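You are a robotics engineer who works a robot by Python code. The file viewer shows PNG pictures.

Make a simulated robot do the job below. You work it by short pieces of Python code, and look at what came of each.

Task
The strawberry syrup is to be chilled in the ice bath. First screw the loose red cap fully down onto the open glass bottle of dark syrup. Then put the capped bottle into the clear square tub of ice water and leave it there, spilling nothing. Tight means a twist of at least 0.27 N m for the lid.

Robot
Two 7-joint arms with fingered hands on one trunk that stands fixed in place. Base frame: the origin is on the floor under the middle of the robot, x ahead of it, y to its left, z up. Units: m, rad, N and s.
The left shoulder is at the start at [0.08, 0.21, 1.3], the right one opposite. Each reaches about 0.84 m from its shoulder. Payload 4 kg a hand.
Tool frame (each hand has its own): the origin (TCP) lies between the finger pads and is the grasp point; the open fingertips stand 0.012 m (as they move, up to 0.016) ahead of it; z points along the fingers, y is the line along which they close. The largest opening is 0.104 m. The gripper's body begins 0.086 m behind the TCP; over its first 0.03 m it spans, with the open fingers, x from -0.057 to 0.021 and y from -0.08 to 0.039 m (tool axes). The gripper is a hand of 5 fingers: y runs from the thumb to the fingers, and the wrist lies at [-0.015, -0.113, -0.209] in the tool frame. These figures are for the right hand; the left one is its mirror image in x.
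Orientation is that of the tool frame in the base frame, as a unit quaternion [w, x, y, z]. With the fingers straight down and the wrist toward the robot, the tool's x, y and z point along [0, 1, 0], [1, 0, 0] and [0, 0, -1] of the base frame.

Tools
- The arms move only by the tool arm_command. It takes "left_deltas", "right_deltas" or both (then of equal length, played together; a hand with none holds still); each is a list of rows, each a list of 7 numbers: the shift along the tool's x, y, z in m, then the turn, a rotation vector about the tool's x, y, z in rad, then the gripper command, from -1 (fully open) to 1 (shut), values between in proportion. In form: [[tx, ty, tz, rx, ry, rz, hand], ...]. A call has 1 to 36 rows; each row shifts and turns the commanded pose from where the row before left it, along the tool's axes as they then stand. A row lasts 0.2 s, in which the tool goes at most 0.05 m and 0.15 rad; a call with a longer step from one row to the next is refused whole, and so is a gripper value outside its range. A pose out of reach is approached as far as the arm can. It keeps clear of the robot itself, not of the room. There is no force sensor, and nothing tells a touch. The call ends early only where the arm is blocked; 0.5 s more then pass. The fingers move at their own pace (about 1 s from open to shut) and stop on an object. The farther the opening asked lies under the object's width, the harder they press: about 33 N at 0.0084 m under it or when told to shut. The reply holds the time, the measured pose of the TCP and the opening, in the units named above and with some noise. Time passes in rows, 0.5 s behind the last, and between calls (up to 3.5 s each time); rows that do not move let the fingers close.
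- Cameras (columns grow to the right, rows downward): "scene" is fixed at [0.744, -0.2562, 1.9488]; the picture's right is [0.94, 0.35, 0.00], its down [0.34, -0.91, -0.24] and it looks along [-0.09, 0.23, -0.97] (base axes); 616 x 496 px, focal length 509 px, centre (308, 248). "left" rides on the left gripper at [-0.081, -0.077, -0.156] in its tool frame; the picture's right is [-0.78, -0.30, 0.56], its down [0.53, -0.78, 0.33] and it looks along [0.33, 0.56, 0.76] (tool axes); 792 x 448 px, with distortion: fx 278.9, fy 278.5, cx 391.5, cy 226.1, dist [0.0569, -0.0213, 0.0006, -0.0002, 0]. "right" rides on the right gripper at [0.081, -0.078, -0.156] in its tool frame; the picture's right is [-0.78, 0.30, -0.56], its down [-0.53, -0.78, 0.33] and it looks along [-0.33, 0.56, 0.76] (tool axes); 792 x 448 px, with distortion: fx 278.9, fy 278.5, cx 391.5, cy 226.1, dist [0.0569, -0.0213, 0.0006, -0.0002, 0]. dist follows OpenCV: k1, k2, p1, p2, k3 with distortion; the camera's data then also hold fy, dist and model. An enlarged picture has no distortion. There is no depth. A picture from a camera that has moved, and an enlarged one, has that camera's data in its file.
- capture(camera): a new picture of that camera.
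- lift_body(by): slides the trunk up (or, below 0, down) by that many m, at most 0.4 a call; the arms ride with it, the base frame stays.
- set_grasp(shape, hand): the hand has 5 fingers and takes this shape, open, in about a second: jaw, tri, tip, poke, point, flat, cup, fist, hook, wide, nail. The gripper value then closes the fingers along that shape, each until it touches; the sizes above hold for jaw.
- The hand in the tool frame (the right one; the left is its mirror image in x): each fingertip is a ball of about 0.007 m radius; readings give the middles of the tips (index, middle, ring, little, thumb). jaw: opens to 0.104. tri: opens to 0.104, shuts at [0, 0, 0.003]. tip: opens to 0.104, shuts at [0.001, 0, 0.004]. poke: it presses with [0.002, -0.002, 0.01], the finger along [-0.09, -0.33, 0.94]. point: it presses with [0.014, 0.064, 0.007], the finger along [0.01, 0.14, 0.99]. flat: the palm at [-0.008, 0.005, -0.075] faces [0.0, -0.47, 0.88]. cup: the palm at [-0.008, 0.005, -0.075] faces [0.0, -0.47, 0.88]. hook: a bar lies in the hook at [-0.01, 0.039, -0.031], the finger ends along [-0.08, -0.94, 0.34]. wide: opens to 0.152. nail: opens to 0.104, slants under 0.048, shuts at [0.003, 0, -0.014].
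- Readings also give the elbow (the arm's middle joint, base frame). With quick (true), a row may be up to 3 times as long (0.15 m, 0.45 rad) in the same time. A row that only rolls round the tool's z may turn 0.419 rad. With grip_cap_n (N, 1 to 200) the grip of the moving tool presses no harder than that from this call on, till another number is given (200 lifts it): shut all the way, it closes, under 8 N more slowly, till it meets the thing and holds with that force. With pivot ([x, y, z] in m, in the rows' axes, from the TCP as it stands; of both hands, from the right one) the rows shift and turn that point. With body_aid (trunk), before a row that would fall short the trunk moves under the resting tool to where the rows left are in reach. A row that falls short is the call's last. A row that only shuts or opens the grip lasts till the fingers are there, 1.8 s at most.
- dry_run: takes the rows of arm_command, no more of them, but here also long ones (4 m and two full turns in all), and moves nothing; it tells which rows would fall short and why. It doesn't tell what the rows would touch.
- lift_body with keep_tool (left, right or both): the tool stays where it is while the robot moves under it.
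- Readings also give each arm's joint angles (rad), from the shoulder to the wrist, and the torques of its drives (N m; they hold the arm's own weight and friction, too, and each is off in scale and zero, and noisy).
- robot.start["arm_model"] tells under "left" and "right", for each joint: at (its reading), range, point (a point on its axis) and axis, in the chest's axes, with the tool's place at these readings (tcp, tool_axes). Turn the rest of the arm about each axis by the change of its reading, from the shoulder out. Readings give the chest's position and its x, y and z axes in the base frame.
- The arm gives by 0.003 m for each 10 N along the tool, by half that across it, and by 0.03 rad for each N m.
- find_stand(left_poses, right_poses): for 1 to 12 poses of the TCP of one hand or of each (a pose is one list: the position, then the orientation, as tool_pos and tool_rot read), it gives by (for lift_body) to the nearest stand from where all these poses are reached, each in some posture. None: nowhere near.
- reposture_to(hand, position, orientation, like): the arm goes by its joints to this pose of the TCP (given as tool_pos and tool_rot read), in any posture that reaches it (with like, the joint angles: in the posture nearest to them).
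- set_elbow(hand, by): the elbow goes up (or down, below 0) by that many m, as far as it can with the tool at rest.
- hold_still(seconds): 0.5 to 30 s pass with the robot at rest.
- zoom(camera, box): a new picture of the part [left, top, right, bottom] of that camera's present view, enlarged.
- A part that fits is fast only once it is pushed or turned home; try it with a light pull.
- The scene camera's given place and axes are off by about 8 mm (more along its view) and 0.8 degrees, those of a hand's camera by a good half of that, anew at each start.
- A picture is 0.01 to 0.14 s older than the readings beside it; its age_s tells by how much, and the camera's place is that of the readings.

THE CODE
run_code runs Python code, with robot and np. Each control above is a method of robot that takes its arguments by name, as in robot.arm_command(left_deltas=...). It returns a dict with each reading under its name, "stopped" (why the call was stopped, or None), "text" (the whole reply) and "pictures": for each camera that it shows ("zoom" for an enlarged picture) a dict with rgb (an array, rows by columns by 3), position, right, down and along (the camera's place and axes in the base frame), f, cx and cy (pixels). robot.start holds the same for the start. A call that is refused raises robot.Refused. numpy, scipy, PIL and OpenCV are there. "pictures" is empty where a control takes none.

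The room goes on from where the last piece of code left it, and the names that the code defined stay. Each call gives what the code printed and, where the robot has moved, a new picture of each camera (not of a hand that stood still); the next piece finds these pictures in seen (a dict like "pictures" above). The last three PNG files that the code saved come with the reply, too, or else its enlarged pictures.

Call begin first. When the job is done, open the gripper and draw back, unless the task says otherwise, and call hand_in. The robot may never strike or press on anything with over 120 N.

Request:
begin()

```text
The code runs in /workdir/runs/start0.
clock: 0.0
left_tool_pos: [0.4904, 0.0631, 1.383]
left_tool_rot: [-0.001, 0.707, 0.707, 0.0]
left_grip_width: 0.1036
left_shape: jaw
left_fingertips: [[-0.0055, 0.0581, 0.003], [0.0105, 0.0586, 0.0035], [0.0281, 0.0593, 0.0], [0.0434, 0.0573, -0.019], [0.0001, -0.0599, 0.0024]]
left_joint angles: [0.307, 1.965, -0.871, 1.391, 1.227, -2.016, 0.963]
left_joint torques: [0.0, 10.54, 4.34, -0.75, -0.58, 0.5, 0.02]
left_elbow: [0.3439, 0.3076, 1.3994]
right_tool_pos: [0.4842, -0.3407, 1.2947]
right_tool_rot: [-0.001, 0.707, 0.707, 0.0]
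right_grip_width: 0.1035
right_shape: jaw
right_fingertips: [[0.0064, 0.058, 0.0032], [-0.0114, 0.0589, 0.0039], [-0.0283, 0.0589, 0.0002], [-0.0427, 0.0566, -0.0192], [0.0, -0.0586, 0.0023]]
right_joint angles: [0.942, 1.464, -0.559, 1.63, 1.1, -1.991, 0.316]
right_joint torques: [0.13, 9.0, 2.82, -0.32, -0.12, 0.65, -0.05]
right_elbow: [0.2449, -0.4548, 1.2514]
trunk travel left (down, up): [-0.675, 0.165]
chest position: [0.0041, -0.0007, 1.3006]
chest axes: [[1.0, -0.0002, -0.0028], [0.0002, 1.0, 0.0008], [0.0028, -0.0008, 1.0]]
at 0 s; pictures: scene, right, left
```

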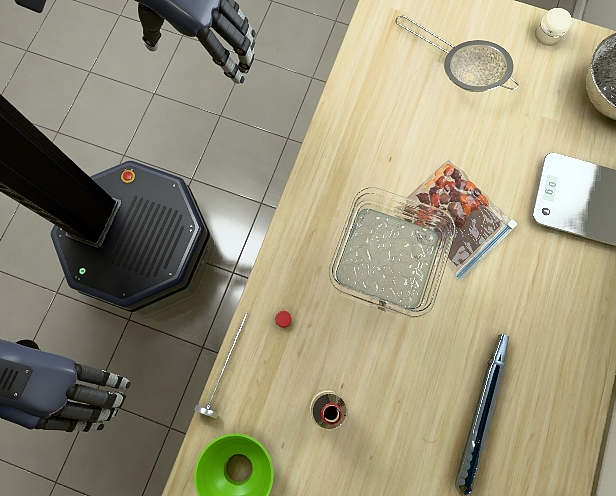

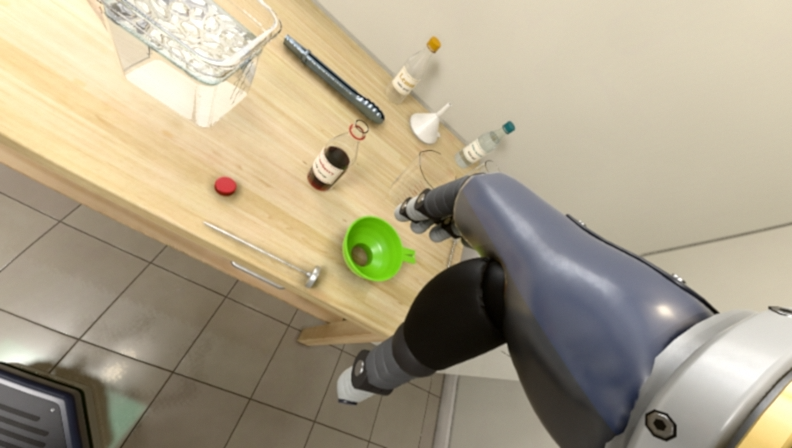

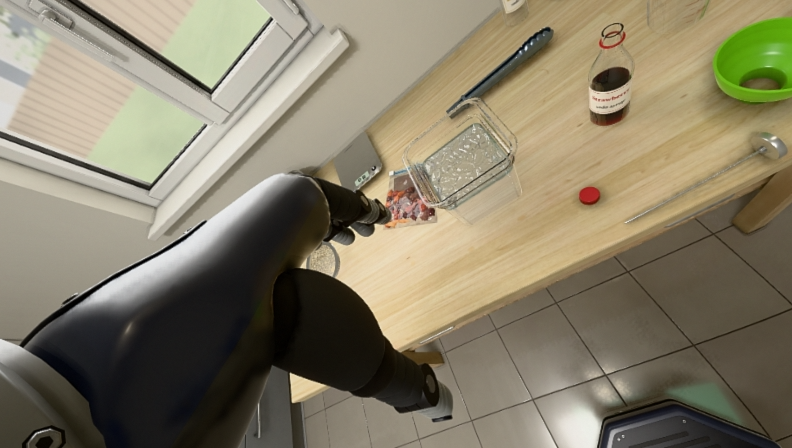

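```python
import json
s=robot.start
print(s.keys())
for k,v in s.items():
    if k not in('pictures','text'): print(k,v)
for c,p in s['pictures'].items():
    print(c,{k:(v if k!='rgb' else v.shape) for k,v in p.items()})
z1=robot.zoom(camera='scene',box=[250,290,390,450])
z2=robot.zoom(camera='right',box=[190,90,400,230])
z3=robot.zoom(camera='left',box=[520,0,720,220])
for z in (z1,z2,z3):
    print({k:(v if k!='rgb' else v.shape) for k,v in z['pictures']['zoom'].items()})
```

```text
dict_keys(['stopped', 'text', 'clock', 'left_tool_pos', 'left_tool_rot', 'left_grip_width', 'left_shape', 'left_fingertips', 'left_joint angles', 'left_joint torques', 'left_elbow', 'right_tool_pos', 'right_tool_rot', 'right_grip_width', 'right_shape', 'right_fingertips', 'right_joint angles', 'right_joint torques', 'right_elbow', 'trunk travel left (down, up)', 'chest position', 'chest axes', 'pictures', 'arm_model'])
stopped None
clock 0.0
left_tool_pos [0.4904, 0.0631, 1.383]
left_tool_rot [-0.001, 0.707, 0.707, 0.0]
left_grip_width 0.1036
left_shape jaw
left_fingertips [[-0.0055, 0.0581, 0.003], [0.0105, 0.0586, 0.0035], [0.0281, 0.0593, 0.0], [0.0434, 0.0573, -0.019], [0.0001, -0.0599, 0.0024]]
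left_joint angles [0.307, 1.965, -0.871, 1.391, 1.227, -2.016, 0.963]
left_joint torques [0.0, 10.54, 4.34, -0.75, -0.58, 0.5, 0.02]
left_elbow [0.3439, 0.3076, 1.3994]
right_tool_pos [0.4842, -0.3407, 1.2947]
right_tool_rot [-0.001, 0.707, 0.707, 0.0]
right_grip_width 0.1035
right_shape jaw
right_fingertips [[0.0064, 0.058, 0.0032], [-0.0114, 0.0589, 0.0039], [-0.0283, 0.0589, 0.0002], [-0.0427, 0.0566, -0.0192], [0.0, -0.0586, 0.0023]]
right_joint angles [0.942, 1.464, -0.559, 1.63, 1.1, -1.991, 0.316]
right_joint torques [0.13, 9.0, 2.82, -0.32, -0.12, 0.65, -0.05]
right_elbow [0.2449, -0.4548, 1.2514]
trunk travel left (down, up) [-0.675, 0.165]
chest position [0.0041, -0.0007, 1.3006]
chest axes [[1.0, -0.0002, -0.0028], [0.0002, 1.0, 0.0008], [0.0028, -0.0008, 1.0]]
arm_model {'left': {'at': [0.30648, 1.96576, -0.87179, 1.39085, 1.22627, -2.01498, 0.96412], 'range': [[-1.8675, 1.8675], [-1.15192, 2.16421], [-2.56563, 2.56563], [0.03491, 2.56563], [-2.86234, 2.86234], [-2.00713, 2.00713], [-3.00197, 3.00197]], 'point': [[0.0762, 0.2111, 0.0701], [0.0764, 0.2111, 0.0001], [0.1555, 0.2362, 0.035], [0.3402, 0.3108, 0.1044], [0.3373, 0.2313, 0.1617], [0.3681, 0.0801, 0.2952], [0.4104, 0.0801, 0.2394]], 'axis': [[-0.0028, 0.0008, 1.0], [0.3016, -0.9534, 0.0016], [-0.8789, -0.2787, -0.387], [0.4769, -0.5253, -0.7047], [-0.1506, 0.7411, -0.6543], [-0.6539, -0.571, -0.4963], [-0.6047, 0.0004, 0.7964]], 'slides': [False, False, False, False, False, False, False], 'tcp': [0.4823, 0.065, 0.0864], 'tool_axes': [[-0.0007, 1.0, -0.001], [1.0, 0.0007, 0.0037], [0.0037, -0.001, -1.0]]}, 'right': {'at': [0.94318, 1.46363, -0.55798, 1.63014, 1.09991, -1.99055, 0.31678], 'range': [[-1.8675, 1.8675], [-1.15192, 2.16421], [-2.56563, 2.56563], [0.03491, 2.56563], [-2.86234, 2.86234], [-2.00713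, 2.00713], [-3.00197, 3.00197]], 'point': [[0.0762, -0.2089, 0.0705], [0.0764, -0.2089, 0.0005], [0.1289, -0.2814, -0.0089], [0.242, -0.4551, -0.0478], [0.2724, -0.4119, 0.0348], [0.363, -0.3537, 0.2081], [0.4054, -0.3538, 0.1524]], 'axis': [[0.0028, -0.0008, -1.0], [-0.8094, -0.5872, -0.0018], [0.5841, -0.8049, -0.1047], [-0.6549, -0.5436, 0.525], [0.444, 0.2854, 0.8494], [0.2479, -0.95, 0.1896], [0.6053, -0.0009, -0.796]], 'slides': [False, False, False, False, False, False, False], 'tcp': [0.4774, -0.339, -0.0007], 'tool_axes': [[0.0, 1.0, -0.0012], [1.0, 0.0, 0.0044], [0.0044, -0.0012, -1.0]]}}
scene {'position': array([ 0.744 , -0.2562,  1.9488]), 'right': array([0.9354, 0.3537, 0.    ]), 'down': array([ 0.3432, -0.9076, -0.2417]), 'along': array([-0.0855,  0.2261, -0.9704]), 'f': 509.0, 'cx': 308.0, 'cy': 248.0, 'age_s': 0.071, 'rgb': (496, 616, 3)}
right {'position': array([ 0.4068, -0.2616,  1.4504]), 'right': array([ 0.2966, -0.7761,  0.5565]), 'down': array([-0.7777, -0.5345, -0.3309]), 'along': array([ 0.5542, -0.3347, -0.7622]), 'f': 278.9, 'cx': 391.5, 'cy': 226.1, 'fy': 278.5, 'dist': array([ 0.0569, -0.0213,  0.0006, -0.0002,  0.    ]), 'model': 'radial', 'age_s': 0.094, 'rgb': (448, 792, 3)}
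left {'position': array([ 0.4125, -0.0196,  1.5387]), 'right': array([-0.2959, -0.7758, -0.5574]), 'down': array([-0.7777,  0.5345, -0.331 ]), 'along': array([ 0.5547,  0.3356, -0.7614]), 'f': 278.9, 'cx': 391.5, 'cy': 226.1, 'fy': 278.5, 'dist': array([ 0.0569, -0.0213,  0.0006, -0.0002,  0.    ]), 'model': 'radial', 'age_s': 0.094, 'rgb': (448, 792, 3)}
{'position': array([ 0.744 , -0.2562,  1.9488]), 'right': array([0.9354, 0.3537, 0.    ]), 'down': array([ 0.3432, -0.9076, -0.2417]), 'along': array([-0.0855,  0.2261, -0.9704]), 'f': 1577.9, 'cx': 270.8, 'cy': -130.2, 'age_s': 0.071, 'rgb': (496, 616, 3)}
{'position': array([ 0.4068, -0.2616,  1.4504]), 'right': array([ 0.2966, -0.7761,  0.5565]), 'down': array([-0.7777, -0.5345, -0.3309]), 'along': array([ 0.5542, -0.3347, -0.7622]), 'f': 899.2, 'cx': 699.5, 'cy': 434.4, 'age_s': 0.094, 'rgb': (447, 792, 3)}
{'position': array([ 0.4125, -0.0196,  1.5387]), 'right': array([-0.2959, -0.7758, -0.5574]), 'down': array([-0.7777,  0.5345, -0.331 ]), 'along': array([ 0.5547,  0.3356, -0.7614]), 'f': 581.7, 'cx': -51.9, 'cy': 459.6, 'age_s': 0.094, 'rgb': (447, 792, 3)}
at 0 s; pictures: 002_zoom.png, 003_zoom.png, 004_zoom.png
```

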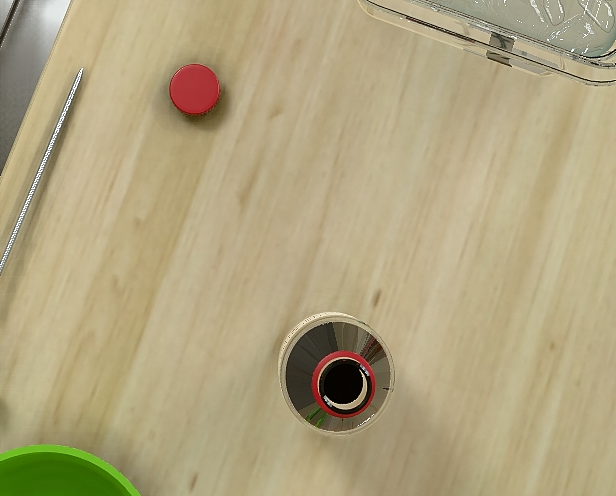

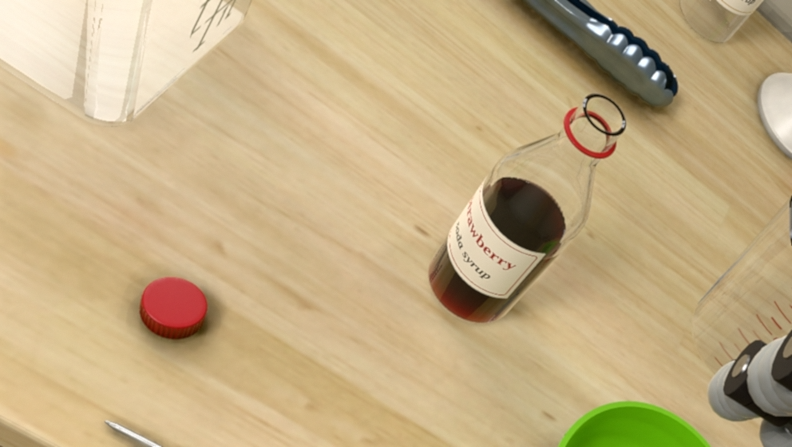

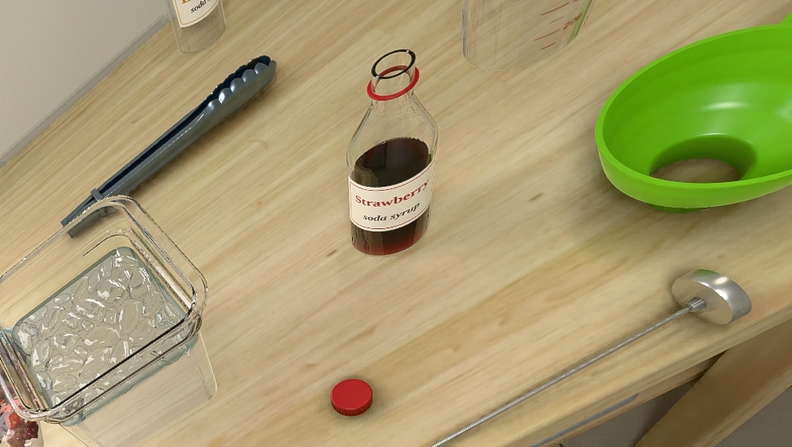

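```python
import cv2
from scipy.spatial.transform import Rotation as Rot
from PIL import Image
np.set_printoptions(precision=4,suppress=True)
def ray(p,u,v):
    if 'dist' in p and p.get('dist') is not None:
        K=np.array([[p['f'],0,p['cx']],[0,p.get('fy',p['f']),p['cy']],[0,0,1]])
        x,y=cv2.undistortPoints(np.array([[[u,v]]],float),K,np.array(p['dist']))[0,0]
    else:
        x=(u-p['cx'])/p['f'];y=(v-p['cy'])/p.get('fy',p['f'])
    d=x*np.array(p['right'])+y*np.array(p['down'])+np.array(p['along'])
    return np.array(p['position']),d/np.linalg.norm(d)
def proj(p,X):
    X=np.atleast_2d(X)-p['position']
    c=np.stack([X@p['right'],X@p['down'],X@p['along']],1)
    x=c[:,0]/c[:,2];y=c[:,1]/c[:,2]
    if 'dist' in p and p.get('dist') is not None:
        k1,k2,p1,p2,k3=p['dist'];r2=x*x+y*y
        f=1+k1*r2+k2*r2*r2+k3*r2**3
        x,y=x*f+2*p1*x*y+p2*(r2+2*x*x),y*f+p1*(r2+2*y*y)+2*p2*x*y
    return np.stack([x*p['f']+p['cx'],y*p.get('fy',p['f'])+p['cy']],1)
def tri(obs):
    A=np.zeros((3,3));b=np.zeros(3);rs=[]
    for p,u,v in obs:
        o,d=ray(p,u,v);M=np.eye(3)-np.outer(d,d);A+=M;b+=M@o;rs.append((o,M))
    X=np.linalg.solve(A,b)
    return X,np.array([np.linalg.norm(M@(X-o)) for o,M in rs])
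def onz(p,u,v,z):
    o,d=ray(p,u,v);return o+d*(z-o[2])/d[2]
Z1,Z2,Z3=[z['pictures']['zoom'] for z in (z1,z2,z3)]
print('cap top',tri([(Z1,195,89),(Z2,174,302),(Z3,352,394)]))
print('mouth',tri([(Z1,346,386),(Z2,605,114),(Z3,393,63)]))
print('ring',tri([(Z1,343.5,384),(Z2,590,133),(Z3,393,82)]))
P0=s['pictures']
z4=robot.zoom(camera='scene',box=[310,170,480,330])
z5=robot.zoom(camera='right',box=[70,0,310,140])
z6=robot.zoom(camera='left',box=[370,80,560,240])
```

```text
cap top (array([ 0.6579, -0.1662,  0.9209]), array([0.0052, 0.0053, 0.0023]))
mouth (array([ 0.7999, -0.2971,  1.1058]), array([0.0028, 0.0047, 0.0026]))
ring (array([ 0.7996, -0.2973,  1.0882]), array([0.003 , 0.0049, 0.0026]))
at 0 s; pictures: 005_zoom.png, 006_zoom.png, 007_zoom.png
```

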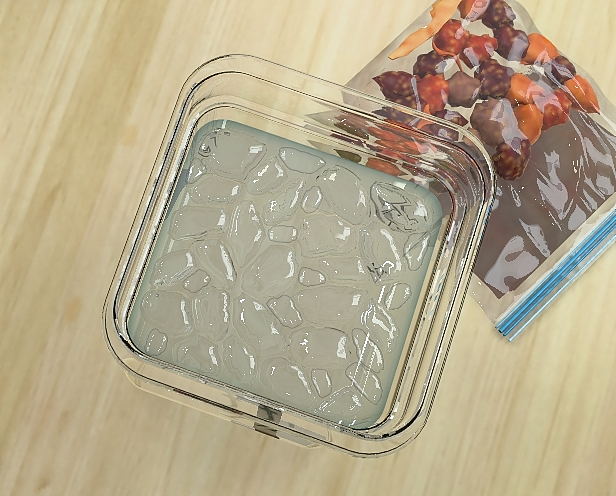

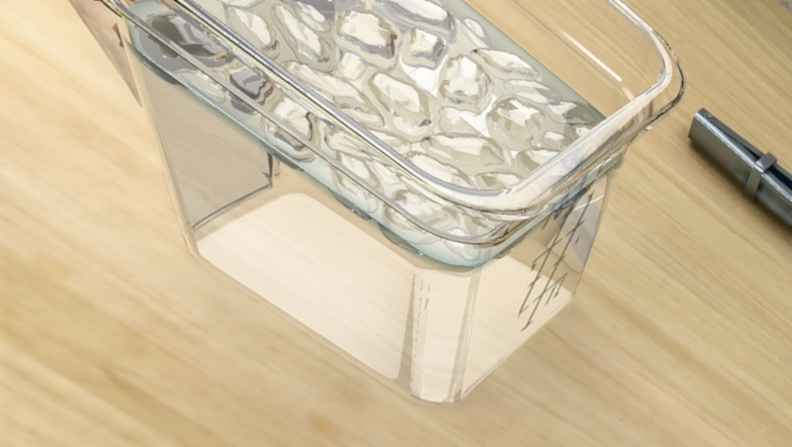

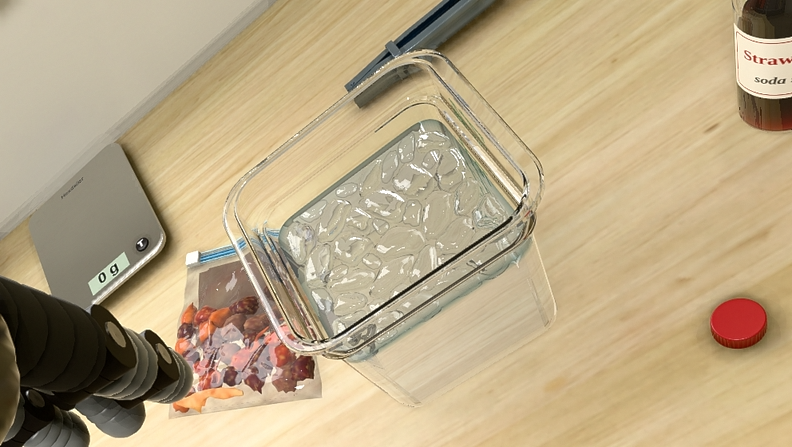

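```python
Z4,Z5,Z6=[z['pictures']['zoom'] for z in (z4,z5,z6)]
for n,o in dict(xsyl=[(Z4,203,64),(Z6,303,354)],xlyl=[(Z4,488,148),(Z6,226,208)],xlys=[(Z4,395,452),(Z6,433,50),(Z5,683,75)],xsys=[(Z4,110,345),(Z6,543,182),(Z5,500,218)]).items():
    print(n,tri(o))
# water corners
print('water',tri([(Z4,437,200),(Z6,282,232)]),tri([(Z4,372,422),(Z6,432,121)]))
# thermometer tip, tongs end
print('therm tip',tri([(Z1,82,69),(Z2,106,423),(P0['left'],626,222)]))
print('tub bottom corner',tri([(Z5,440,402),(Z6,555,322)]))
print('bag corner',tri([(Z4,508,340),(Z6,295,232)]))
print('bottle base front',onz(Z2,465,320,0.905),onz(Z3,385,254,0.905))
print('cap dia',50/1577.9*np.linalg.norm(np.array([0.6579,-0.1662,0.921])-Z1['position']))
print('body dia',117/1577.9*(1.9488-1.02)*1.0, 'ring',64/1577.9*(0.86), 'mouth',54/1577.9*0.843)
print('funnel',tri([(P0['scene'],234,473),(P0['right'],372,249)]))
print('therm head',tri([(P0['scene'],206,411),(P0['right'],313,276),(P0['left'],768,146)]))
```

```text
xsyl (array([0.7207, 0.0804, 1.0912]), array([0.0042, 0.0042]))
xlyl (array([0.889 , 0.0877, 1.0863]), array([0.0003, 0.0003]))
xlys (array([ 0.8884, -0.0985,  1.0881]), array([0.0032, 0.0056, 0.0036]))
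xsys (array([ 0.726 , -0.0982,  1.0935]), array([0.0006, 0.0008, 0.0008]))
water (array([0.8785, 0.0661, 1.0345]), array([0.0003, 0.0003])) (array([ 0.8824, -0.077 ,  1.0308]), array([0.0024, 0.0024]))
therm tip (array([ 0.5827, -0.1788,  0.91  ]), array([0.0057, 0.0057, 0.002 ]))
tub bottom corner (array([ 0.7372, -0.0715,  0.9139]), array([0.0043, 0.0043]))
bag corner (array([0.9754, 0.0555, 0.9078]), array([0.0209, 0.0209]))
bottle base front [ 0.7698 -0.3021  0.905 ] [ 0.7745 -0.2795  0.905 ]
cap dia 0.03280687301394627
body dia 0.0688697636098612 ring 0.034881804930603964 mouth 0.028849736992204826
funnel (array([ 0.6818, -0.4578,  0.9639]), array([0.0056, 0.0056]))
therm head (array([ 0.5844, -0.3831,  0.9234]), array([0.0056, 0.007 , 0.0026]))
at 0 s; pictures: none, as the robot has not moved
```

```python
from scipy.optimize import least_squares
AM=s['arm_model']
def fk(side,q,chest_z=1.3006,full=False):
    m=AM[side];R=np.eye(3);t=np.zeros(3);pts=[];axs=[]
    for i in range(7):
        a=np.array(m['axis'][i]);a/=np.linalg.norm(a);p=np.array(m['point'][i])
        pts.append(R@p+t);axs.append(R@a)
        Ri=Rot.from_rotvec(a*(q[i]-m['at'][i])).as_matrix()
        t=R@(p-Ri@p)+t;R=R@Ri
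    C=np.array(s['chest axes']).T;c=np.array([0.0041,-0.0007,chest_z])
    P=C@(R@np.array(m['tcp'])+t)+c
    RR=C@R@np.array(m['tool_axes']).T
    if full: return P,RR,np.array(pts)@C.T+c,np.array(axs)@C.T
    return P,RR
def ik(side,P,R,q0,chest_z=1.3006,it=80,marg=0.03):
    rg=np.array(AM[side]['range']);q=np.clip(np.array(q0,float),rg[:,0]+marg,rg[:,1]-marg)
    for k in range(it):
        p,r,pts,axs=fk(side,q,chest_z,True)
        e=np.r_[P-p,0.3*Rot.from_matrix(R@r.T).as_rotvec()]
        if np.linalg.norm(e)<2e-4:break
        J=np.vstack([np.cross(axs,p-pts).T,0.3*axs.T])
        free=np.ones(7,bool)
        for _ in range(3):
            Jf=J*free
            dq=Jf.T@np.linalg.solve(Jf@Jf.T+4e-4*np.eye(6),e)
            bad=((q<=rg[:,0]+marg+1e-9)&(dq<0))|((q>=rg[:,1]-marg-1e-9)&(dq>0))
            if not bad.any():break
            free&=~bad
        dq*=min(1,0.3/np.abs(dq).max())
        q=np.clip(q+dq,rg[:,0]+marg,rg[:,1]-marg)
    return q,np.linalg.norm(e)
def q2R(q): return Rot.from_quat([q[1],q[2],q[3],q[0]]).as_matrix()
def R2q(R):
    q=Rot.from_matrix(R).as_quat();return [float(q[3]),float(q[0]),float(q[1]),float(q[2])]
def Rz(a): return Rot.from_rotvec([0,0,np.radians(a)]).as_matrix()
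Rdown=np.array([[0,1,0],[1,0,0],[0,0,-1.]])
def down(yaw,tilt=0):  # yaw: heading of tool y; tilt: fingers lean forward
    return Rz(yaw)@Rot.from_rotvec([0,-np.radians(tilt),0]).as_matrix()@Rdown
def sideR(head,pitch=0,hand='right'): # tool z heading, pitch down
    B=np.array([[0,0,1],[0,-1,0],[1,0,0.]]) if hand=='right' else np.array([[0,0,1],[0,1,0],[-1,0,0.]])
    return Rz(head)@Rot.from_rotvec([0,np.radians(pitch),0]).as_matrix()@B
for sd in('left','right'):
    P,R,pts,axs=fk(sd,s[sd+'_joint angles'],full=True);print(P,s[sd+'_tool_pos']);print(pts)
    print(np.linalg.norm(pts[3]-pts[1]),np.linalg.norm(pts[5]-pts[3]))
print('table edge',onz(P0['scene'],160,496,.907),onz(P0['scene'],358,0,.907))
print('jug',onz(Z3,470,60,.907),onz(Z3,520,68,.907),onz(Z3,570,45,.907))
print('funnel rim',[onz(P0['scene'],u,v,.99) for u,v in[(234,433),(273,473),(195,473)]])
print('funnel',tri([(P0['scene'],234,473),(P0['right'],372,249),(P0['left'],768,57)]))
print('tongs',onz(P0['scene'],503,335,.915),onz(P0['scene'],463,492,.915))
import time
t=time.time()
for cz in(1.15,1.25,1.35,1.45):
  for xy in[(0.62,-0.12),(0.62,-0.05),(0.62,0.02)]:
    ok=[]
    for sgn in(1,-1):
        q=np.array(s['left_joint angles'])
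        for y in range(-30,-30+sgn*180,sgn*15):
            q,e=ik('left',np.array([*xy,1.1]),down(y),q,cz)
            if e>1e-3:break
            ok.append(y)
    print(cz,xy,(min(ok),max(ok)) if ok else None)
print(time.time()-t)
```

```text
[0.4865 0.0644 1.3855] [0.4904, 0.0631, 1.383]
[[0.0805 0.2103 1.3707]
 [0.0805 0.2104 1.3007]
 [0.1598 0.2355 1.3353]
 [0.3447 0.3101 1.4041]
 [0.342  0.2306 1.4614]
 [0.3732 0.0794 1.5948]
 [0.4152 0.0794 1.5388]]
0.30068183796638276 0.30067569540399297
[ 0.4815 -0.3393  1.2981] [0.4842, -0.3407, 1.2947]
[[ 0.0805 -0.2097  1.3707]
 [ 0.0805 -0.2096  1.3007]
 [ 0.133  -0.2821  1.2911]
 [ 0.2462 -0.4556  1.2519]
 [ 0.2768 -0.4124  1.3344]
 [ 0.368  -0.3541  1.5074]
 [ 0.4101 -0.3542  1.4515]]
0.30061797168303467 0.3006799476988648
table edge [ 0.5618 -0.5616  0.907 ] [0.5475 0.6028 0.907 ]
jug [ 0.9155 -0.4641  0.907 ] [ 0.8702 -0.4771  0.907 ] [ 0.859  -0.5124  0.907 ]
funnel rim [array([ 0.6563, -0.3968,  0.99  ]), array([ 0.7457, -0.4337,  0.99  ]), array([ 0.6181, -0.4819,  0.99  ])]
funnel (array([ 0.6823, -0.4565,  0.9706]), array([0.0055, 0.0068, 0.0038]))
tongs [ 1.0828 -0.0452  0.915 ] [ 1.0903 -0.3526  0.915 ]
1.15 (0.62, -0.12) (-75, 30)
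1.15 (0.62, -0.05) (-90, 45)
1.15 (0.62, 0.02) (-90, 75)
1.25 (0.62, -0.12) (-90, 30)
1.25 (0.62, -0.05) (-90, 60)
1.25 (0.62, 0.02) (-105, 75)
1.35 (0.62, -0.12) (-90, 30)
1.35 (0.62, -0.05) (-90, 60)
1.35 (0.62, 0.02) (-105, 75)
1.45 (0.62, -0.12) (-75, 30)
1.45 (0.62, -0.05) (-90, 45)
1.45 (0.62, 0.02) (-90, 75)
4.206036329269409
at 0 s; pictures: none, as the robot has not moved
```

```python
ST={'r':s}
GR={'left':-1.0,'right':-1.0}
CMD={}
def upd(r):
    ST['r']=r
    if r.get('stopped'): print('STOPPED:',r['stopped'])
    return r
def pose(side,r=None):
    r=r or ST['r'];return np.array(r[side+'_tool_pos']),q2R(r[side+'_tool_rot'])
def sync(side): CMD[side]=pose(side)
def rows_to(P0_,R0,P1,R1,g,step=0.03,ang=0.12,n=None):
    rv=Rot.from_matrix(R0.T@R1).as_rotvec()
    n=n or max(1,int(np.ceil(max(np.linalg.norm(P1-P0_)/step,np.linalg.norm(rv)/ang))))
    rows=[];R=R0.copy();dR=Rot.from_rotvec(rv/n).as_matrix()
    for i in range(n):
        rows.append([*map(float,R.T@((P1-P0_)/n)),*map(float,rv/n),float(g)]);R=R@dR
    return rows
def path_rows(side,wps,g=None,**k):
    P,R=CMD[side];rows=[];g=GR[side] if g is None else g
    for P1,R1 in wps:
        P1=P if P1 is None else np.array(P1,float);R1=R if R1 is None else R1
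        rows+=rows_to(P,R,P1,R1,g,**k);P,R=P1,R1
    return rows,P,R
def show(side):
    r=ST['r'];P,R=pose(side);Pc,Rc=CMD[side]
    print(side,'pos',P,'err',P-Pc,'roterr',Rot.from_matrix(R@Rc.T).as_rotvec(),'w',r[side+'_grip_width'],'\n  q',r[side+'_joint angles'],'tau',r[side+'_joint torques'],'elbow',r[side+'_elbow'],'chest',r['chest position'][2],'t',r['clock'])
def go(side,wps,g=None,dry=False,kw={},quiet=False,**k):
    rows,P,R=path_rows(side,wps,g,**k)
    if dry:
        r=robot.dry_run(**{side+'_deltas':rows});print(r['text']);return r
    for i in range(0,len(rows),36):
        r=upd(robot.arm_command(**{side+'_deltas':rows[i:i+36]},**kw))
        if r.get('stopped'):
            sync(side);show(side);return r
    CMD[side]=(P,R)
    if g is not None: GR[side]=g
    if not quiet: show(side)
    return r
def grip(side,g,n=1,**kw):
    r=upd(robot.arm_command(**{side+'_deltas':[[0,0,0,0,0,0,float(g)]]*n},**kw));GR[side]=g
    print(side,'width',r[side+'_grip_width'],r[side+'_fingertips']);return r
def w2g(w): return 1-2*w/0.104
r=upd(robot.lift_body(by=-0.08));print(r['text'])
r=upd(robot.set_grasp(shape='tri',hand='left'));print(r['left_fingertips'])
for w in(0.07,0.05,0.033,0.025,0.06):
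    r=grip('left',w2g(w))
print(r['text'])
sync('left');sync('right')
```

```text
clock: 1.6
left_tool_pos: [0.4894, 0.0621, 1.3051]
left_tool_rot: [-0.002, 0.707, 0.707, 0.0]
left_grip_width: 0.1036
left_shape: jaw
left_fingertips: [[-0.0055, 0.0581, 0.003], [0.0105, 0.0586, 0.0035], [0.0281, 0.0593, 0.0], [0.0434, 0.0573, -0.019], [0.0001, -0.0599, 0.0024]]
left_joint angles: [0.305, 1.96, -0.873, 1.396, 1.222, -2.016, 0.967]
left_joint torques: [0.51, 10.08, 4.11, -0.54, -0.62, 0.6, 0.06]
left_elbow: [0.3456, 0.3081, 1.3231]
right_tool_pos: [0.4842, -0.3409, 1.2161]
right_tool_rot: [-0.001, 0.707, 0.707, 0.0]
right_grip_width: 0.1035
right_shape: jaw
right_fingertips: [[0.0064, 0.058, 0.0032], [-0.0114, 0.0589, 0.0039], [-0.0283, 0.0589, 0.0002], [-0.0427, 0.0566, -0.0192], [0.0, -0.0586, 0.0023]]
right_joint angles: [0.944, 1.456, -0.56, 1.637, 1.098, -1.99, 0.318]
right_joint torques: [0.77, 8.46, 2.66, 0.37, -0.22, 0.77, -0.02]
right_elbow: [0.2438, -0.4561, 1.1716]
trunk travel left (down, up): [-0.595, 0.245]
chest position: [0.0031, -0.0013, 1.2222]
chest axes: [[1.0, 0.0, -0.0026], [0.0, 1.0, 0.0008], [0.0026, -0.0008, 1.0]]
[[-0.0076, 0.0582, 0.0023], [0.0085, 0.0592, 0.0043], [0.0245, -0.0083, -0.0511], [0.0362, -0.0097, -0.0558], [0.0001, -0.0599, 0.0024]]
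left width 0.0695 [[-0.0076, 0.042, 0.0042], [0.0089, 0.0421, 0.0039], [0.0252, -0.0077, -0.0547], [0.0357, -0.0082, -0.0621], [-0.0001, -0.0423, 0.002]]
left width 0.0483 [[-0.0087, 0.031, 0.0039], [0.0092, 0.0305, 0.0032], [0.0252, -0.0077, -0.0547], [0.0372, -0.0084, -0.0626], [-0.0004, -0.0305, 0.0038]]
left width 0.032 [[-0.0091, 0.0234, 0.0043], [0.0093, 0.0229, 0.0042], [0.0256, -0.0074, -0.0564], [0.0362, -0.0082, -0.0619], [-0.0002, -0.0242, 0.0031]]
left width 0.0239 [[-0.0074, 0.0194, 0.0026], [0.0093, 0.0187, 0.003], [0.0247, -0.0067, -0.0548], [0.0368, -0.0077, -0.0618], [-0.0004, -0.0199, 0.0032]]
left width 0.058 [[-0.0084, 0.0368, 0.0037], [0.0087, 0.037, 0.0029], [0.0247, -0.0067, -0.0548], [0.0368, -0.0077, -0.0618], [-0.0003, -0.0382, 0.0029]]
clock: 9.1
left_tool_pos: [0.4889, 0.0631, 1.3042]
left_tool_rot: [-0.002, 0.707, 0.707, 0.0]
left_grip_width: 0.058
left_shape: tri
left_fingertips: [[-0.0084, 0.0368, 0.0037], [0.0087, 0.037, 0.0029], [0.0247, -0.0067, -0.0548], [0.0368, -0.0077, -0.0618], [-0.0003, -0.0382, 0.0029]]
left_joint angles: [0.311, 1.958, -0.867, 1.403, 1.225, -2.019, 0.969]
left_joint torques: [0.12, 10.48, 4.32, -0.76, -0.56, 0.51, 0.02]
left_elbow: [0.3472, 0.313, 1.3215]
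right_tool_pos: [0.4852, -0.3405, 1.2162]
right_tool_rot: [-0.001, 0.707, 0.707, 0.0]
right_grip_width: 0.1035
right_shape: jaw
right_fingertips: [[0.0064, 0.058, 0.0032], [-0.0114, 0.0589, 0.0039], [-0.0283, 0.0589, 0.0002], [-0.0427, 0.0566, -0.0192], [0.0, -0.0586, 0.0023]]
right_joint angles: [0.944, 1.454, -0.56, 1.637, 1.096, -1.988, 0.318]
right_joint torques: [0.31, 8.73, 2.5, 0.19, -0.18, 0.64, -0.02]
right_elbow: [0.2438, -0.4561, 1.1716]
left joints allow a turn about the tool's z of: [1.92, 0.0]
trunk travel left (down, up): [-0.595, 0.245]
chest position: [0.0033, -0.0013, 1.2222]
chest axes: [[1.0, 0.0, -0.0028], [0.0, 1.0, 0.0008], [0.0028, -0.0008, 1.0]]
at 9 s; pictures: scene, right, left
```

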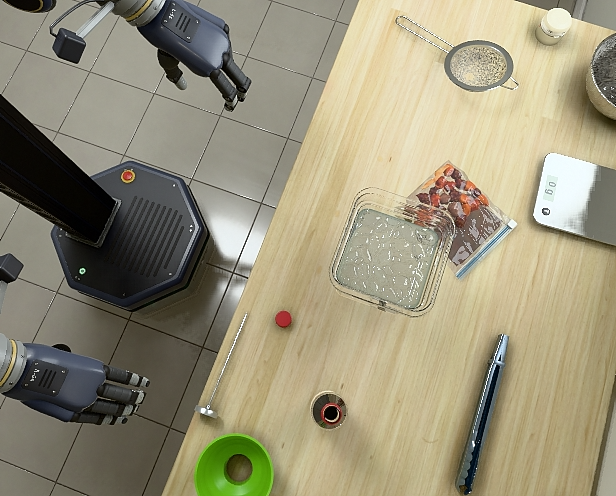

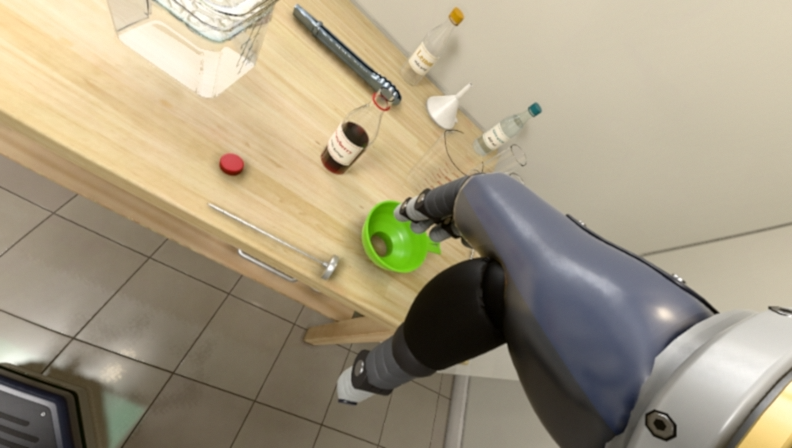

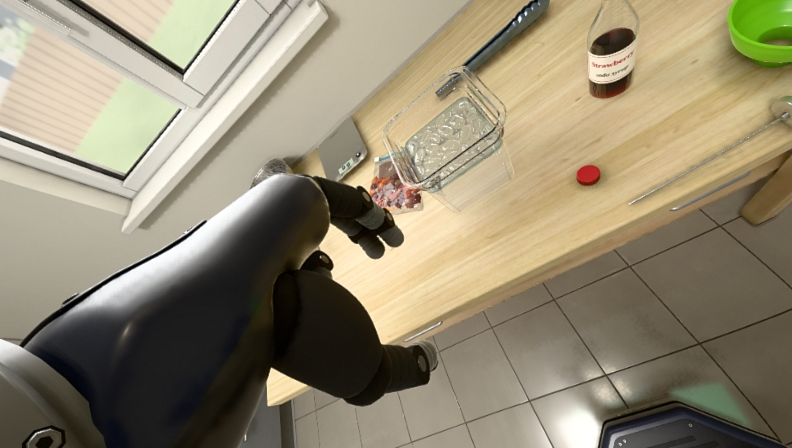

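```python
def zoom_at(cam,X,half=50,aspect=None):
    p=robot.capture(camera=cam)['pictures'][cam]
    u,v=proj(p,np.array(X))[0];H,W=p['rgb'].shape[:2];a=W/H
    hw=half*a;hh=half
    l=int(np.clip(u-hw,0,W-2*hw));t=int(np.clip(v-hh,0,H-2*hh))
    z=robot.zoom(camera=cam,box=[l,t,int(l+2*hw),int(t+2*hh)]);upd2(z)
    d=dict(z['pictures']['zoom']);d['full']=p;return d
def upd2(z): pass
CAP=np.array([0.658,-0.166,0.921])
VL=[]
def view(side,X,store,half=45):
    d=zoom_at(side,X,half);d['tool']=pose(side);store.append(d);return d
view('left',CAP,VL)
go('left',[([0.58,-0.02,1.2],down(-20))]);view('left',CAP,VL)
go('left',[([0.63,-0.13,1.13],down(-33))]);view('left',CAP,VL)
```

```text
left pos [ 0.5777 -0.0196  1.1994] err [-0.0023  0.0004 -0.0006] roterr [0.0021 0.0039 0.0009] w 0.058 
  q [0.15, 1.721, -1.049, 1.21, 1.114, -1.6, 0.616] tau [0.54, 12.54, 5.32, 1.06, -0.5, 0.79, 0.06] elbow [0.3734, 0.2721, 1.2524] chest 1.2202 t 10.8
left pos [ 0.6299 -0.1291  1.1291] err [-0.0001  0.0009 -0.0009] roterr [ 0.001  -0.0018  0.0023] w 0.058 
  q [-0.171, 1.637, -1.122, 0.761, 1.08, -1.306, 0.311] tau [-0.09, 15.58, 3.83, 1.78, -0.3, 0.77, -0.01] elbow [0.3767, 0.1789, 1.2308] chest 1.2198 t 12.3
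at 12 s; pictures: scene, left, 017_zoom.png, 020_zoom.png, 023_zoom.png
```

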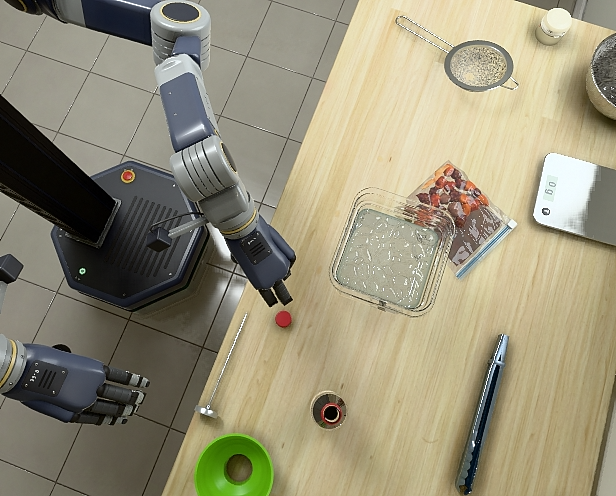

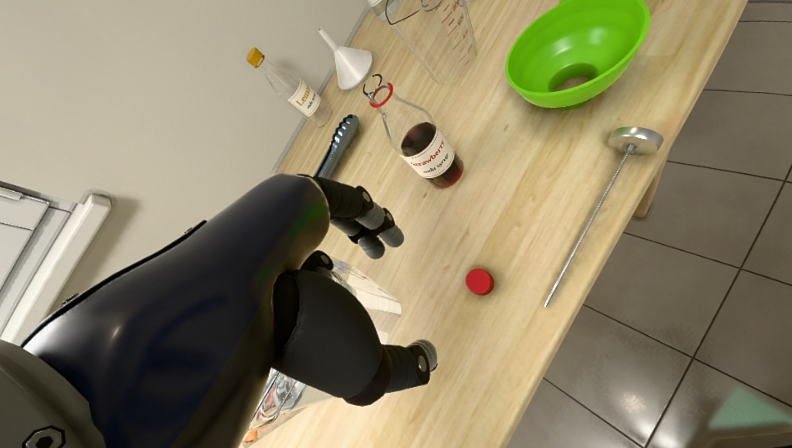

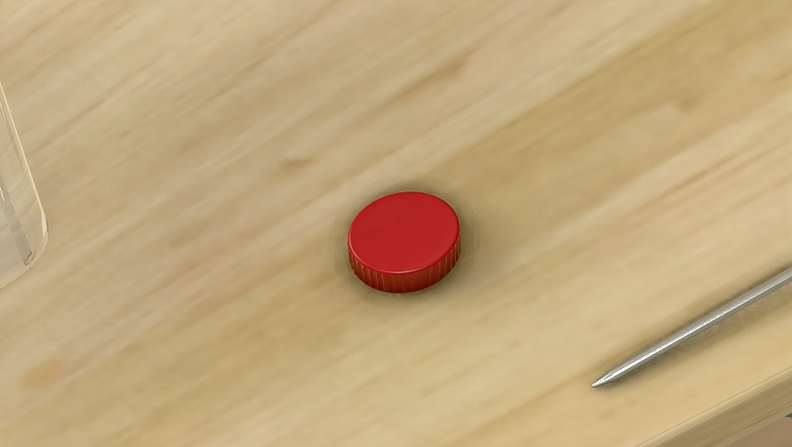

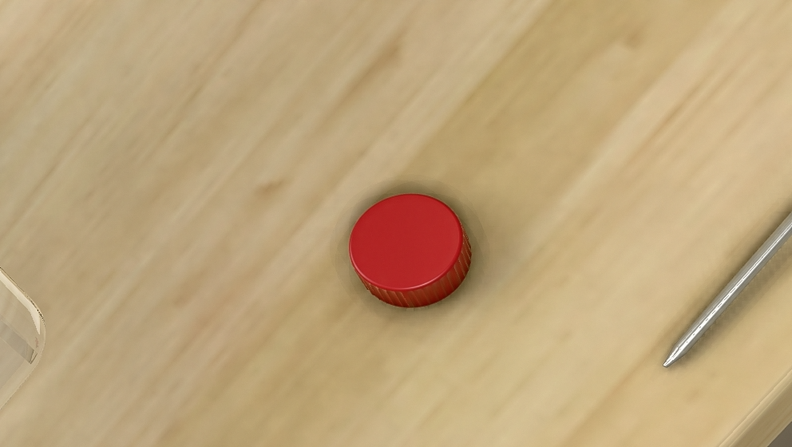

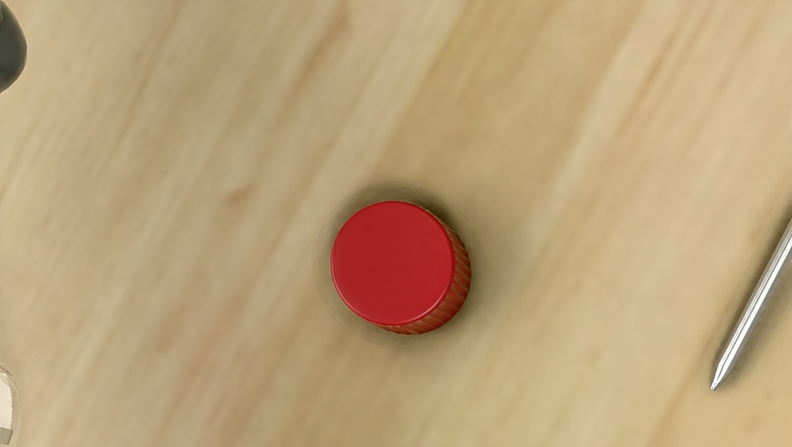

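```python
go('left',[([0.60,-0.10,1.06],down(-70))]);view('left',CAP,VL)
go('left',[([0.58,-0.10,1.03],down(10))]);view('left',CAP,VL)
go('left',[([0.62,-0.14,1.02],down(-33)),([0.658,-0.166,0.99],down(-33))]);view('left',CAP,VL)
```

```text
left pos [ 0.5998 -0.1005  1.06  ] err [-0.0002 -0.0005  0.    ] roterr [ 0.0027 -0.0036  0.0049] w 0.058 
  q [-0.024, 1.445, -1.019, 0.845, 1.37, -1.293, -0.457] tau [0.51, 15.02, 4.66, 3.18, 0.32, 0.68, 0.06] elbow [0.3782, 0.2189, 1.1698] chest 1.219 t 13.9
left pos [ 0.5802 -0.1009  1.0287] err [ 0.0002 -0.0009 -0.0013] roterr [-0.0023 -0.0059 -0.0004] w 0.058 
  q [-0.173, 1.431, -1.264, 1.084, 0.658, -1.614, 1.302] tau [-0.34, 14.49, 4.79, 1.71, -0.65, 0.11, -0.05] elbow [0.3776, 0.1758, 1.1744] chest 1.2228 t 16.8
left pos [ 0.6585 -0.1643  0.9904] err [0.0005 0.0017 0.0004] roterr [-0.0081  0.0024 -0.0005] w 0.058 
  q [-0.325, 1.435, -1.136, 0.49, 0.993, -1.009, 0.227] tau [0.19, 15.95, 2.69, 3.25, -0.2, 0.98, 0.06] elbow [0.3671, 0.1342, 1.1716] chest 1.2204 t 19.2
at 19 s; pictures: scene, left, 027_zoom.png, 030_zoom.png, 033_zoom.png
```

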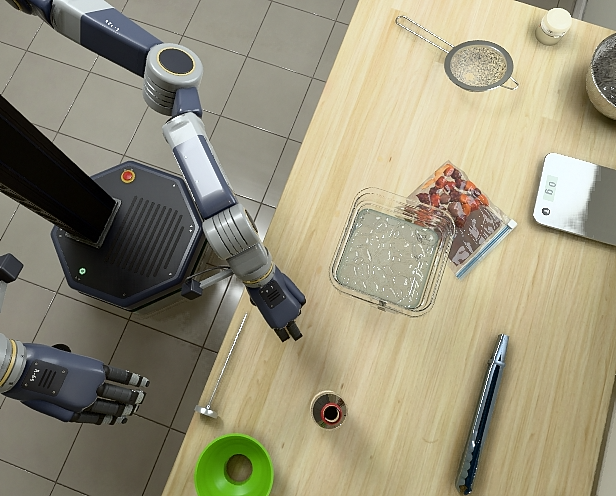

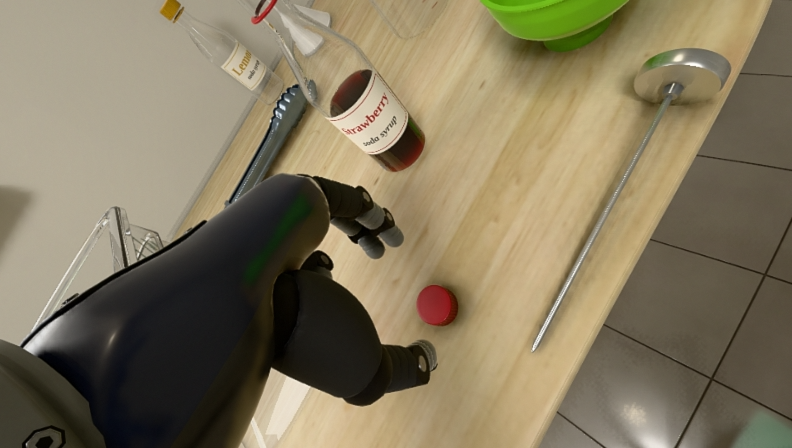

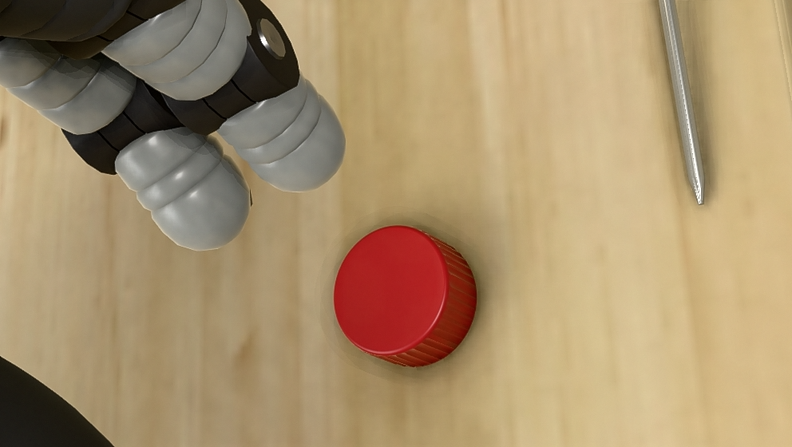

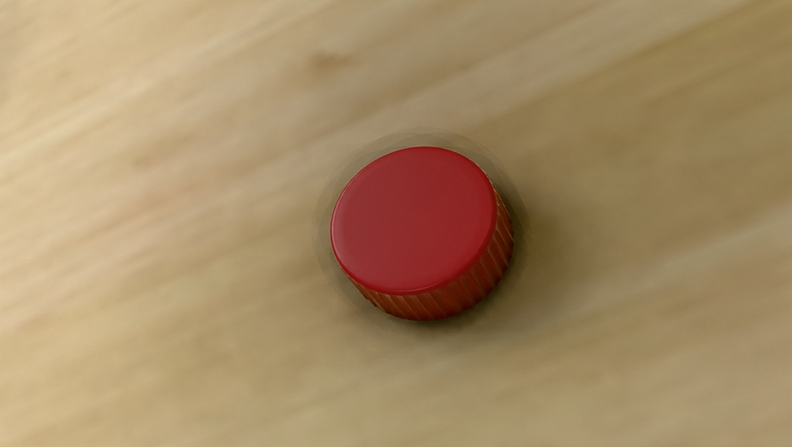

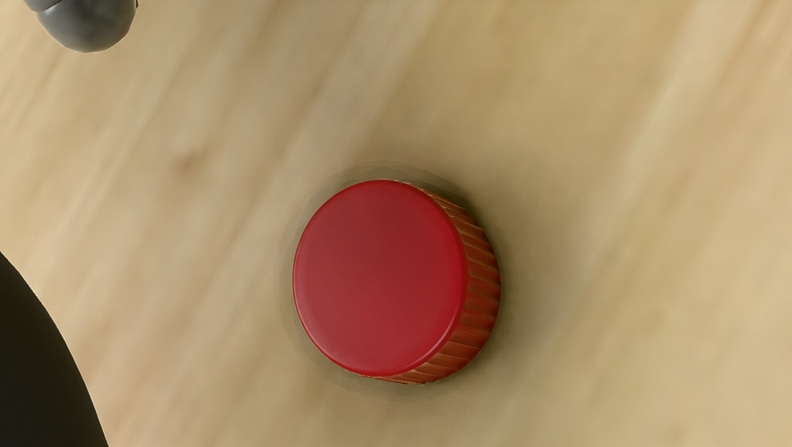

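```python
def redmask(rgb,ratio=1.7,near=None):
    f=cv2.GaussianBlur(rgb.astype(np.float32),(0,0),1.0)
    m=((f[...,0]>ratio*f[...,1])&(f[...,0]>45)).astype(np.uint8)
    m=cv2.morphologyEx(m,cv2.MORPH_CLOSE,np.ones((5,5),np.uint8))
    m=cv2.morphologyEx(m,cv2.MORPH_OPEN,np.ones((3,3),np.uint8))
    n,lab,st,ce=cv2.connectedComponentsWithStats(m)
    k=1+np.argmax(st[1:,4]);return lab==k
DIRS=np.stack([np.cos(np.arange(24)*np.pi/12),np.sin(np.arange(24)*np.pi/12)],1)
def support(mask):
    ys,xs=np.nonzero(mask);h=cv2.convexHull(np.stack([xs,ys],1).astype(np.int32))[:,0]+0.5
    return (h@DIRS.T).max(0)+0.3
def corr(p,c):
    B=np.stack([p['right'],p['down'],p['along']],1);B2=B@Rot.from_rotvec(c[3:6]).as_matrix()
    d=dict(p);d['position']=p['position']+B@c[:3];d['right'],d['down'],d['along']=B2.T;return d
TH=np.linspace(0,2*np.pi,72,endpoint=False)
def circ(C,r,R=np.eye(3)): return C+np.stack([r*np.cos(TH),r*np.sin(TH),0*TH],1)@R.T
SUP=[support(redmask(v['rgb'])) for v in VL]
tips={0:(593,386),1:(665,366),2:(712,390),3:(700,204)}
def resid(x):
    C=x[:3];r,h=x[3:5];c=x[5:11];T=x[11:14];out=[]
    for i,v in enumerate(VL):
        e=x[14+6*i:20+6*i];p=corr(corr(v,c),e)
        uv=proj(p,np.vstack([circ(C,r),circ(C-[0,0,h],r)]))
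        out+=list(((uv@DIRS.T).max(0)-SUP[i])/2.0)
        if i in tips: out+=list((proj(p,T)[0]-tips[i])/2)
        out+=list(e[:3]/0.0005)+list(e[3:]/0.0015)
    out+=list(c[:3]/0.003)+list(c[3:]/0.006)
    return np.array(out)
x0=np.r_[CAP,0.0165,0.013,np.zeros(6),0.583,-0.179,0.91,np.zeros(6*len(VL))]
f=least_squares(resid,x0,x_scale=1e-3);cov=np.linalg.inv(f.jac.T@f.jac)
print(f.x[:14],'\n',np.sqrt(np.diag(cov))[:14],f.cost);print(f.x[14:].reshape(-1,6))
CL=f.x[5:11].copy()
# fingertip check
ztip=robot.zoom(camera='left',box=[280,190,560,400]);d=ztip['pictures']['zoom']
P,R=pose('left');im=d['rgb'].copy()
for t in np.array(ST['r']['left_fingertips'])[[0,1,4]]:
    for pp,col in((d,(0,0,255)),(corr(d,CL),(0,255,0))):
        X=P+R@t;u,v=proj(pp,X)[0];rad=0.007*d['f']/((X-pp['position'])@pp['along'])
        cv2.circle(im,(int(u),int(v)),int(rad),col,1)
Image.fromarray(im).save('a.png')
```

```text
[ 0.6694 -0.1602  0.924   0.0165  0.0146 -0.0065 -0.0057  0.0073  0.0072
 -0.0059 -0.001   0.594  -0.1707  0.9118] 
 [0.0009 0.0009 0.0034 0.0001 0.0005 0.002  0.0015 0.0024 0.0039 0.0027
 0.0037 0.0009 0.0009 0.0039] 13.849335776737815
[[ 0.0002 -0.     -0.0002  0.0002  0.0014  0.0001]
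 [-0.0003  0.0002  0.0001 -0.0006 -0.0013  0.0003]
 [ 0.     -0.0002  0.      0.0008  0.0001 -0.0003]
 [ 0.     -0.0001  0.      0.0001  0.0001 -0.    ]
 [-0.0004  0.0002  0.0001 -0.0004 -0.0012  0.0001]
 [ 0.0002 -0.0002  0.      0.0003  0.0005 -0.0002]]
at 19 s; pictures: a.png
```

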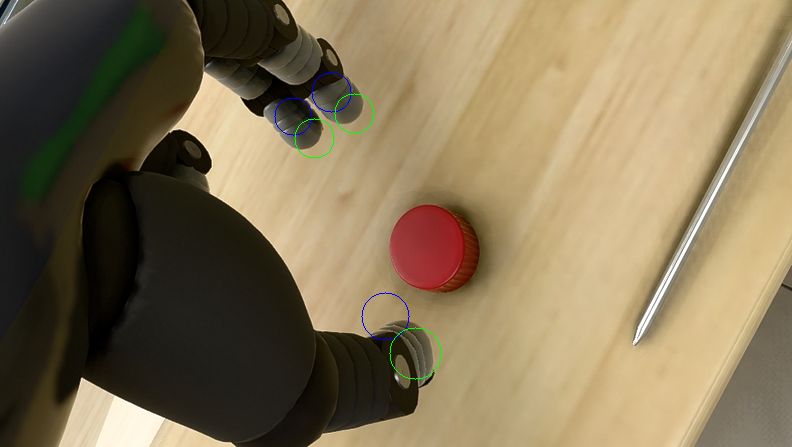

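```python
za=robot.zoom(camera='left',box=[330,205,450,273])['pictures']['zoom']
zb=robot.zoom(camera='left',box=[360,325,480,393])['pictures']['zoom']
print(ST['r']['left_fingertips'])
```

```text
[[-0.0084, 0.0368, 0.0037], [0.0087, 0.037, 0.0029], [0.0247, -0.0067, -0.0548], [0.0368, -0.0077, -0.0618], [-0.0003, -0.0382, 0.0029]]
at 19 s; pictures: 036_zoom.png, 037_zoom.png
```

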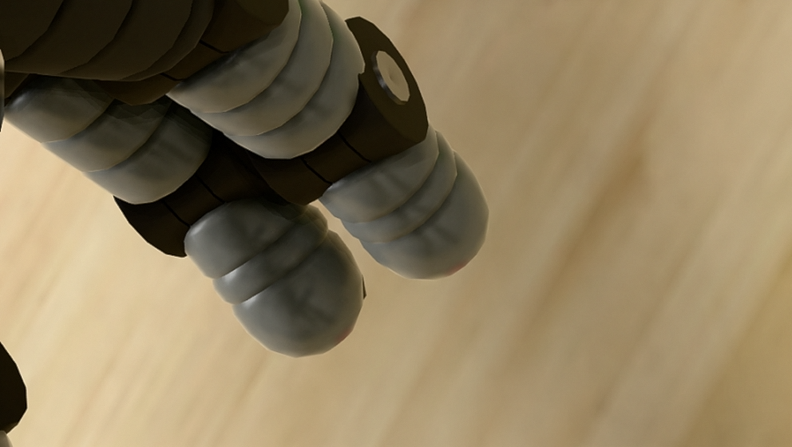

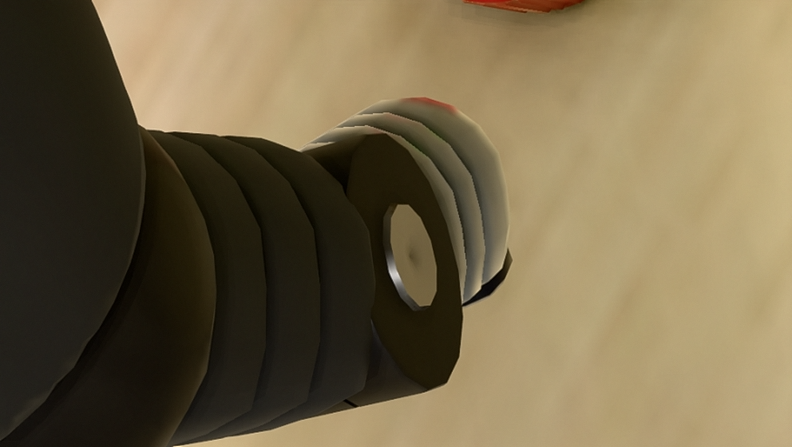

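```python
P,R=pose('left');FT=np.array(ST['r']['left_fingertips'])
marks=[(za,P+R@FT[0],(428,218)),(za,P+R@FT[1],(300,293)),(zb,P+R@FT[4],(425,185))]
def resid2(x):
    o=list(resid(x))
    for p,X,uv in marks: o+=list((proj(corr(p,x[5:11]),X)[0]-uv)/9)
    return np.array(o)
f=least_squares(resid2,f.x,x_scale=1e-3);cov=np.linalg.inv(f.jac.T@f.jac)
print(f.x[:14],'\n',np.sqrt(np.diag(cov))[:14],f.cost,f.fun[-6:])
CL=f.x[5:11].copy();CAP=f.x[:3].copy()
```

```text
[ 0.6691 -0.1596  0.9177  0.0165  0.0146 -0.0032 -0.0027  0.0116  0.0073
 -0.0061 -0.0023  0.5936 -0.1701  0.9055] 
 [0.0009 0.0006 0.0018 0.0001 0.0005 0.0007 0.0009 0.0014 0.0038 0.0025
 0.0033 0.0009 0.0008 0.0026] 17.562413402558438 [ 0.4036  0.437   0.7582  0.6448 -0.5174  0.3909]
at 19 s; pictures: none, as the robot has not moved
```

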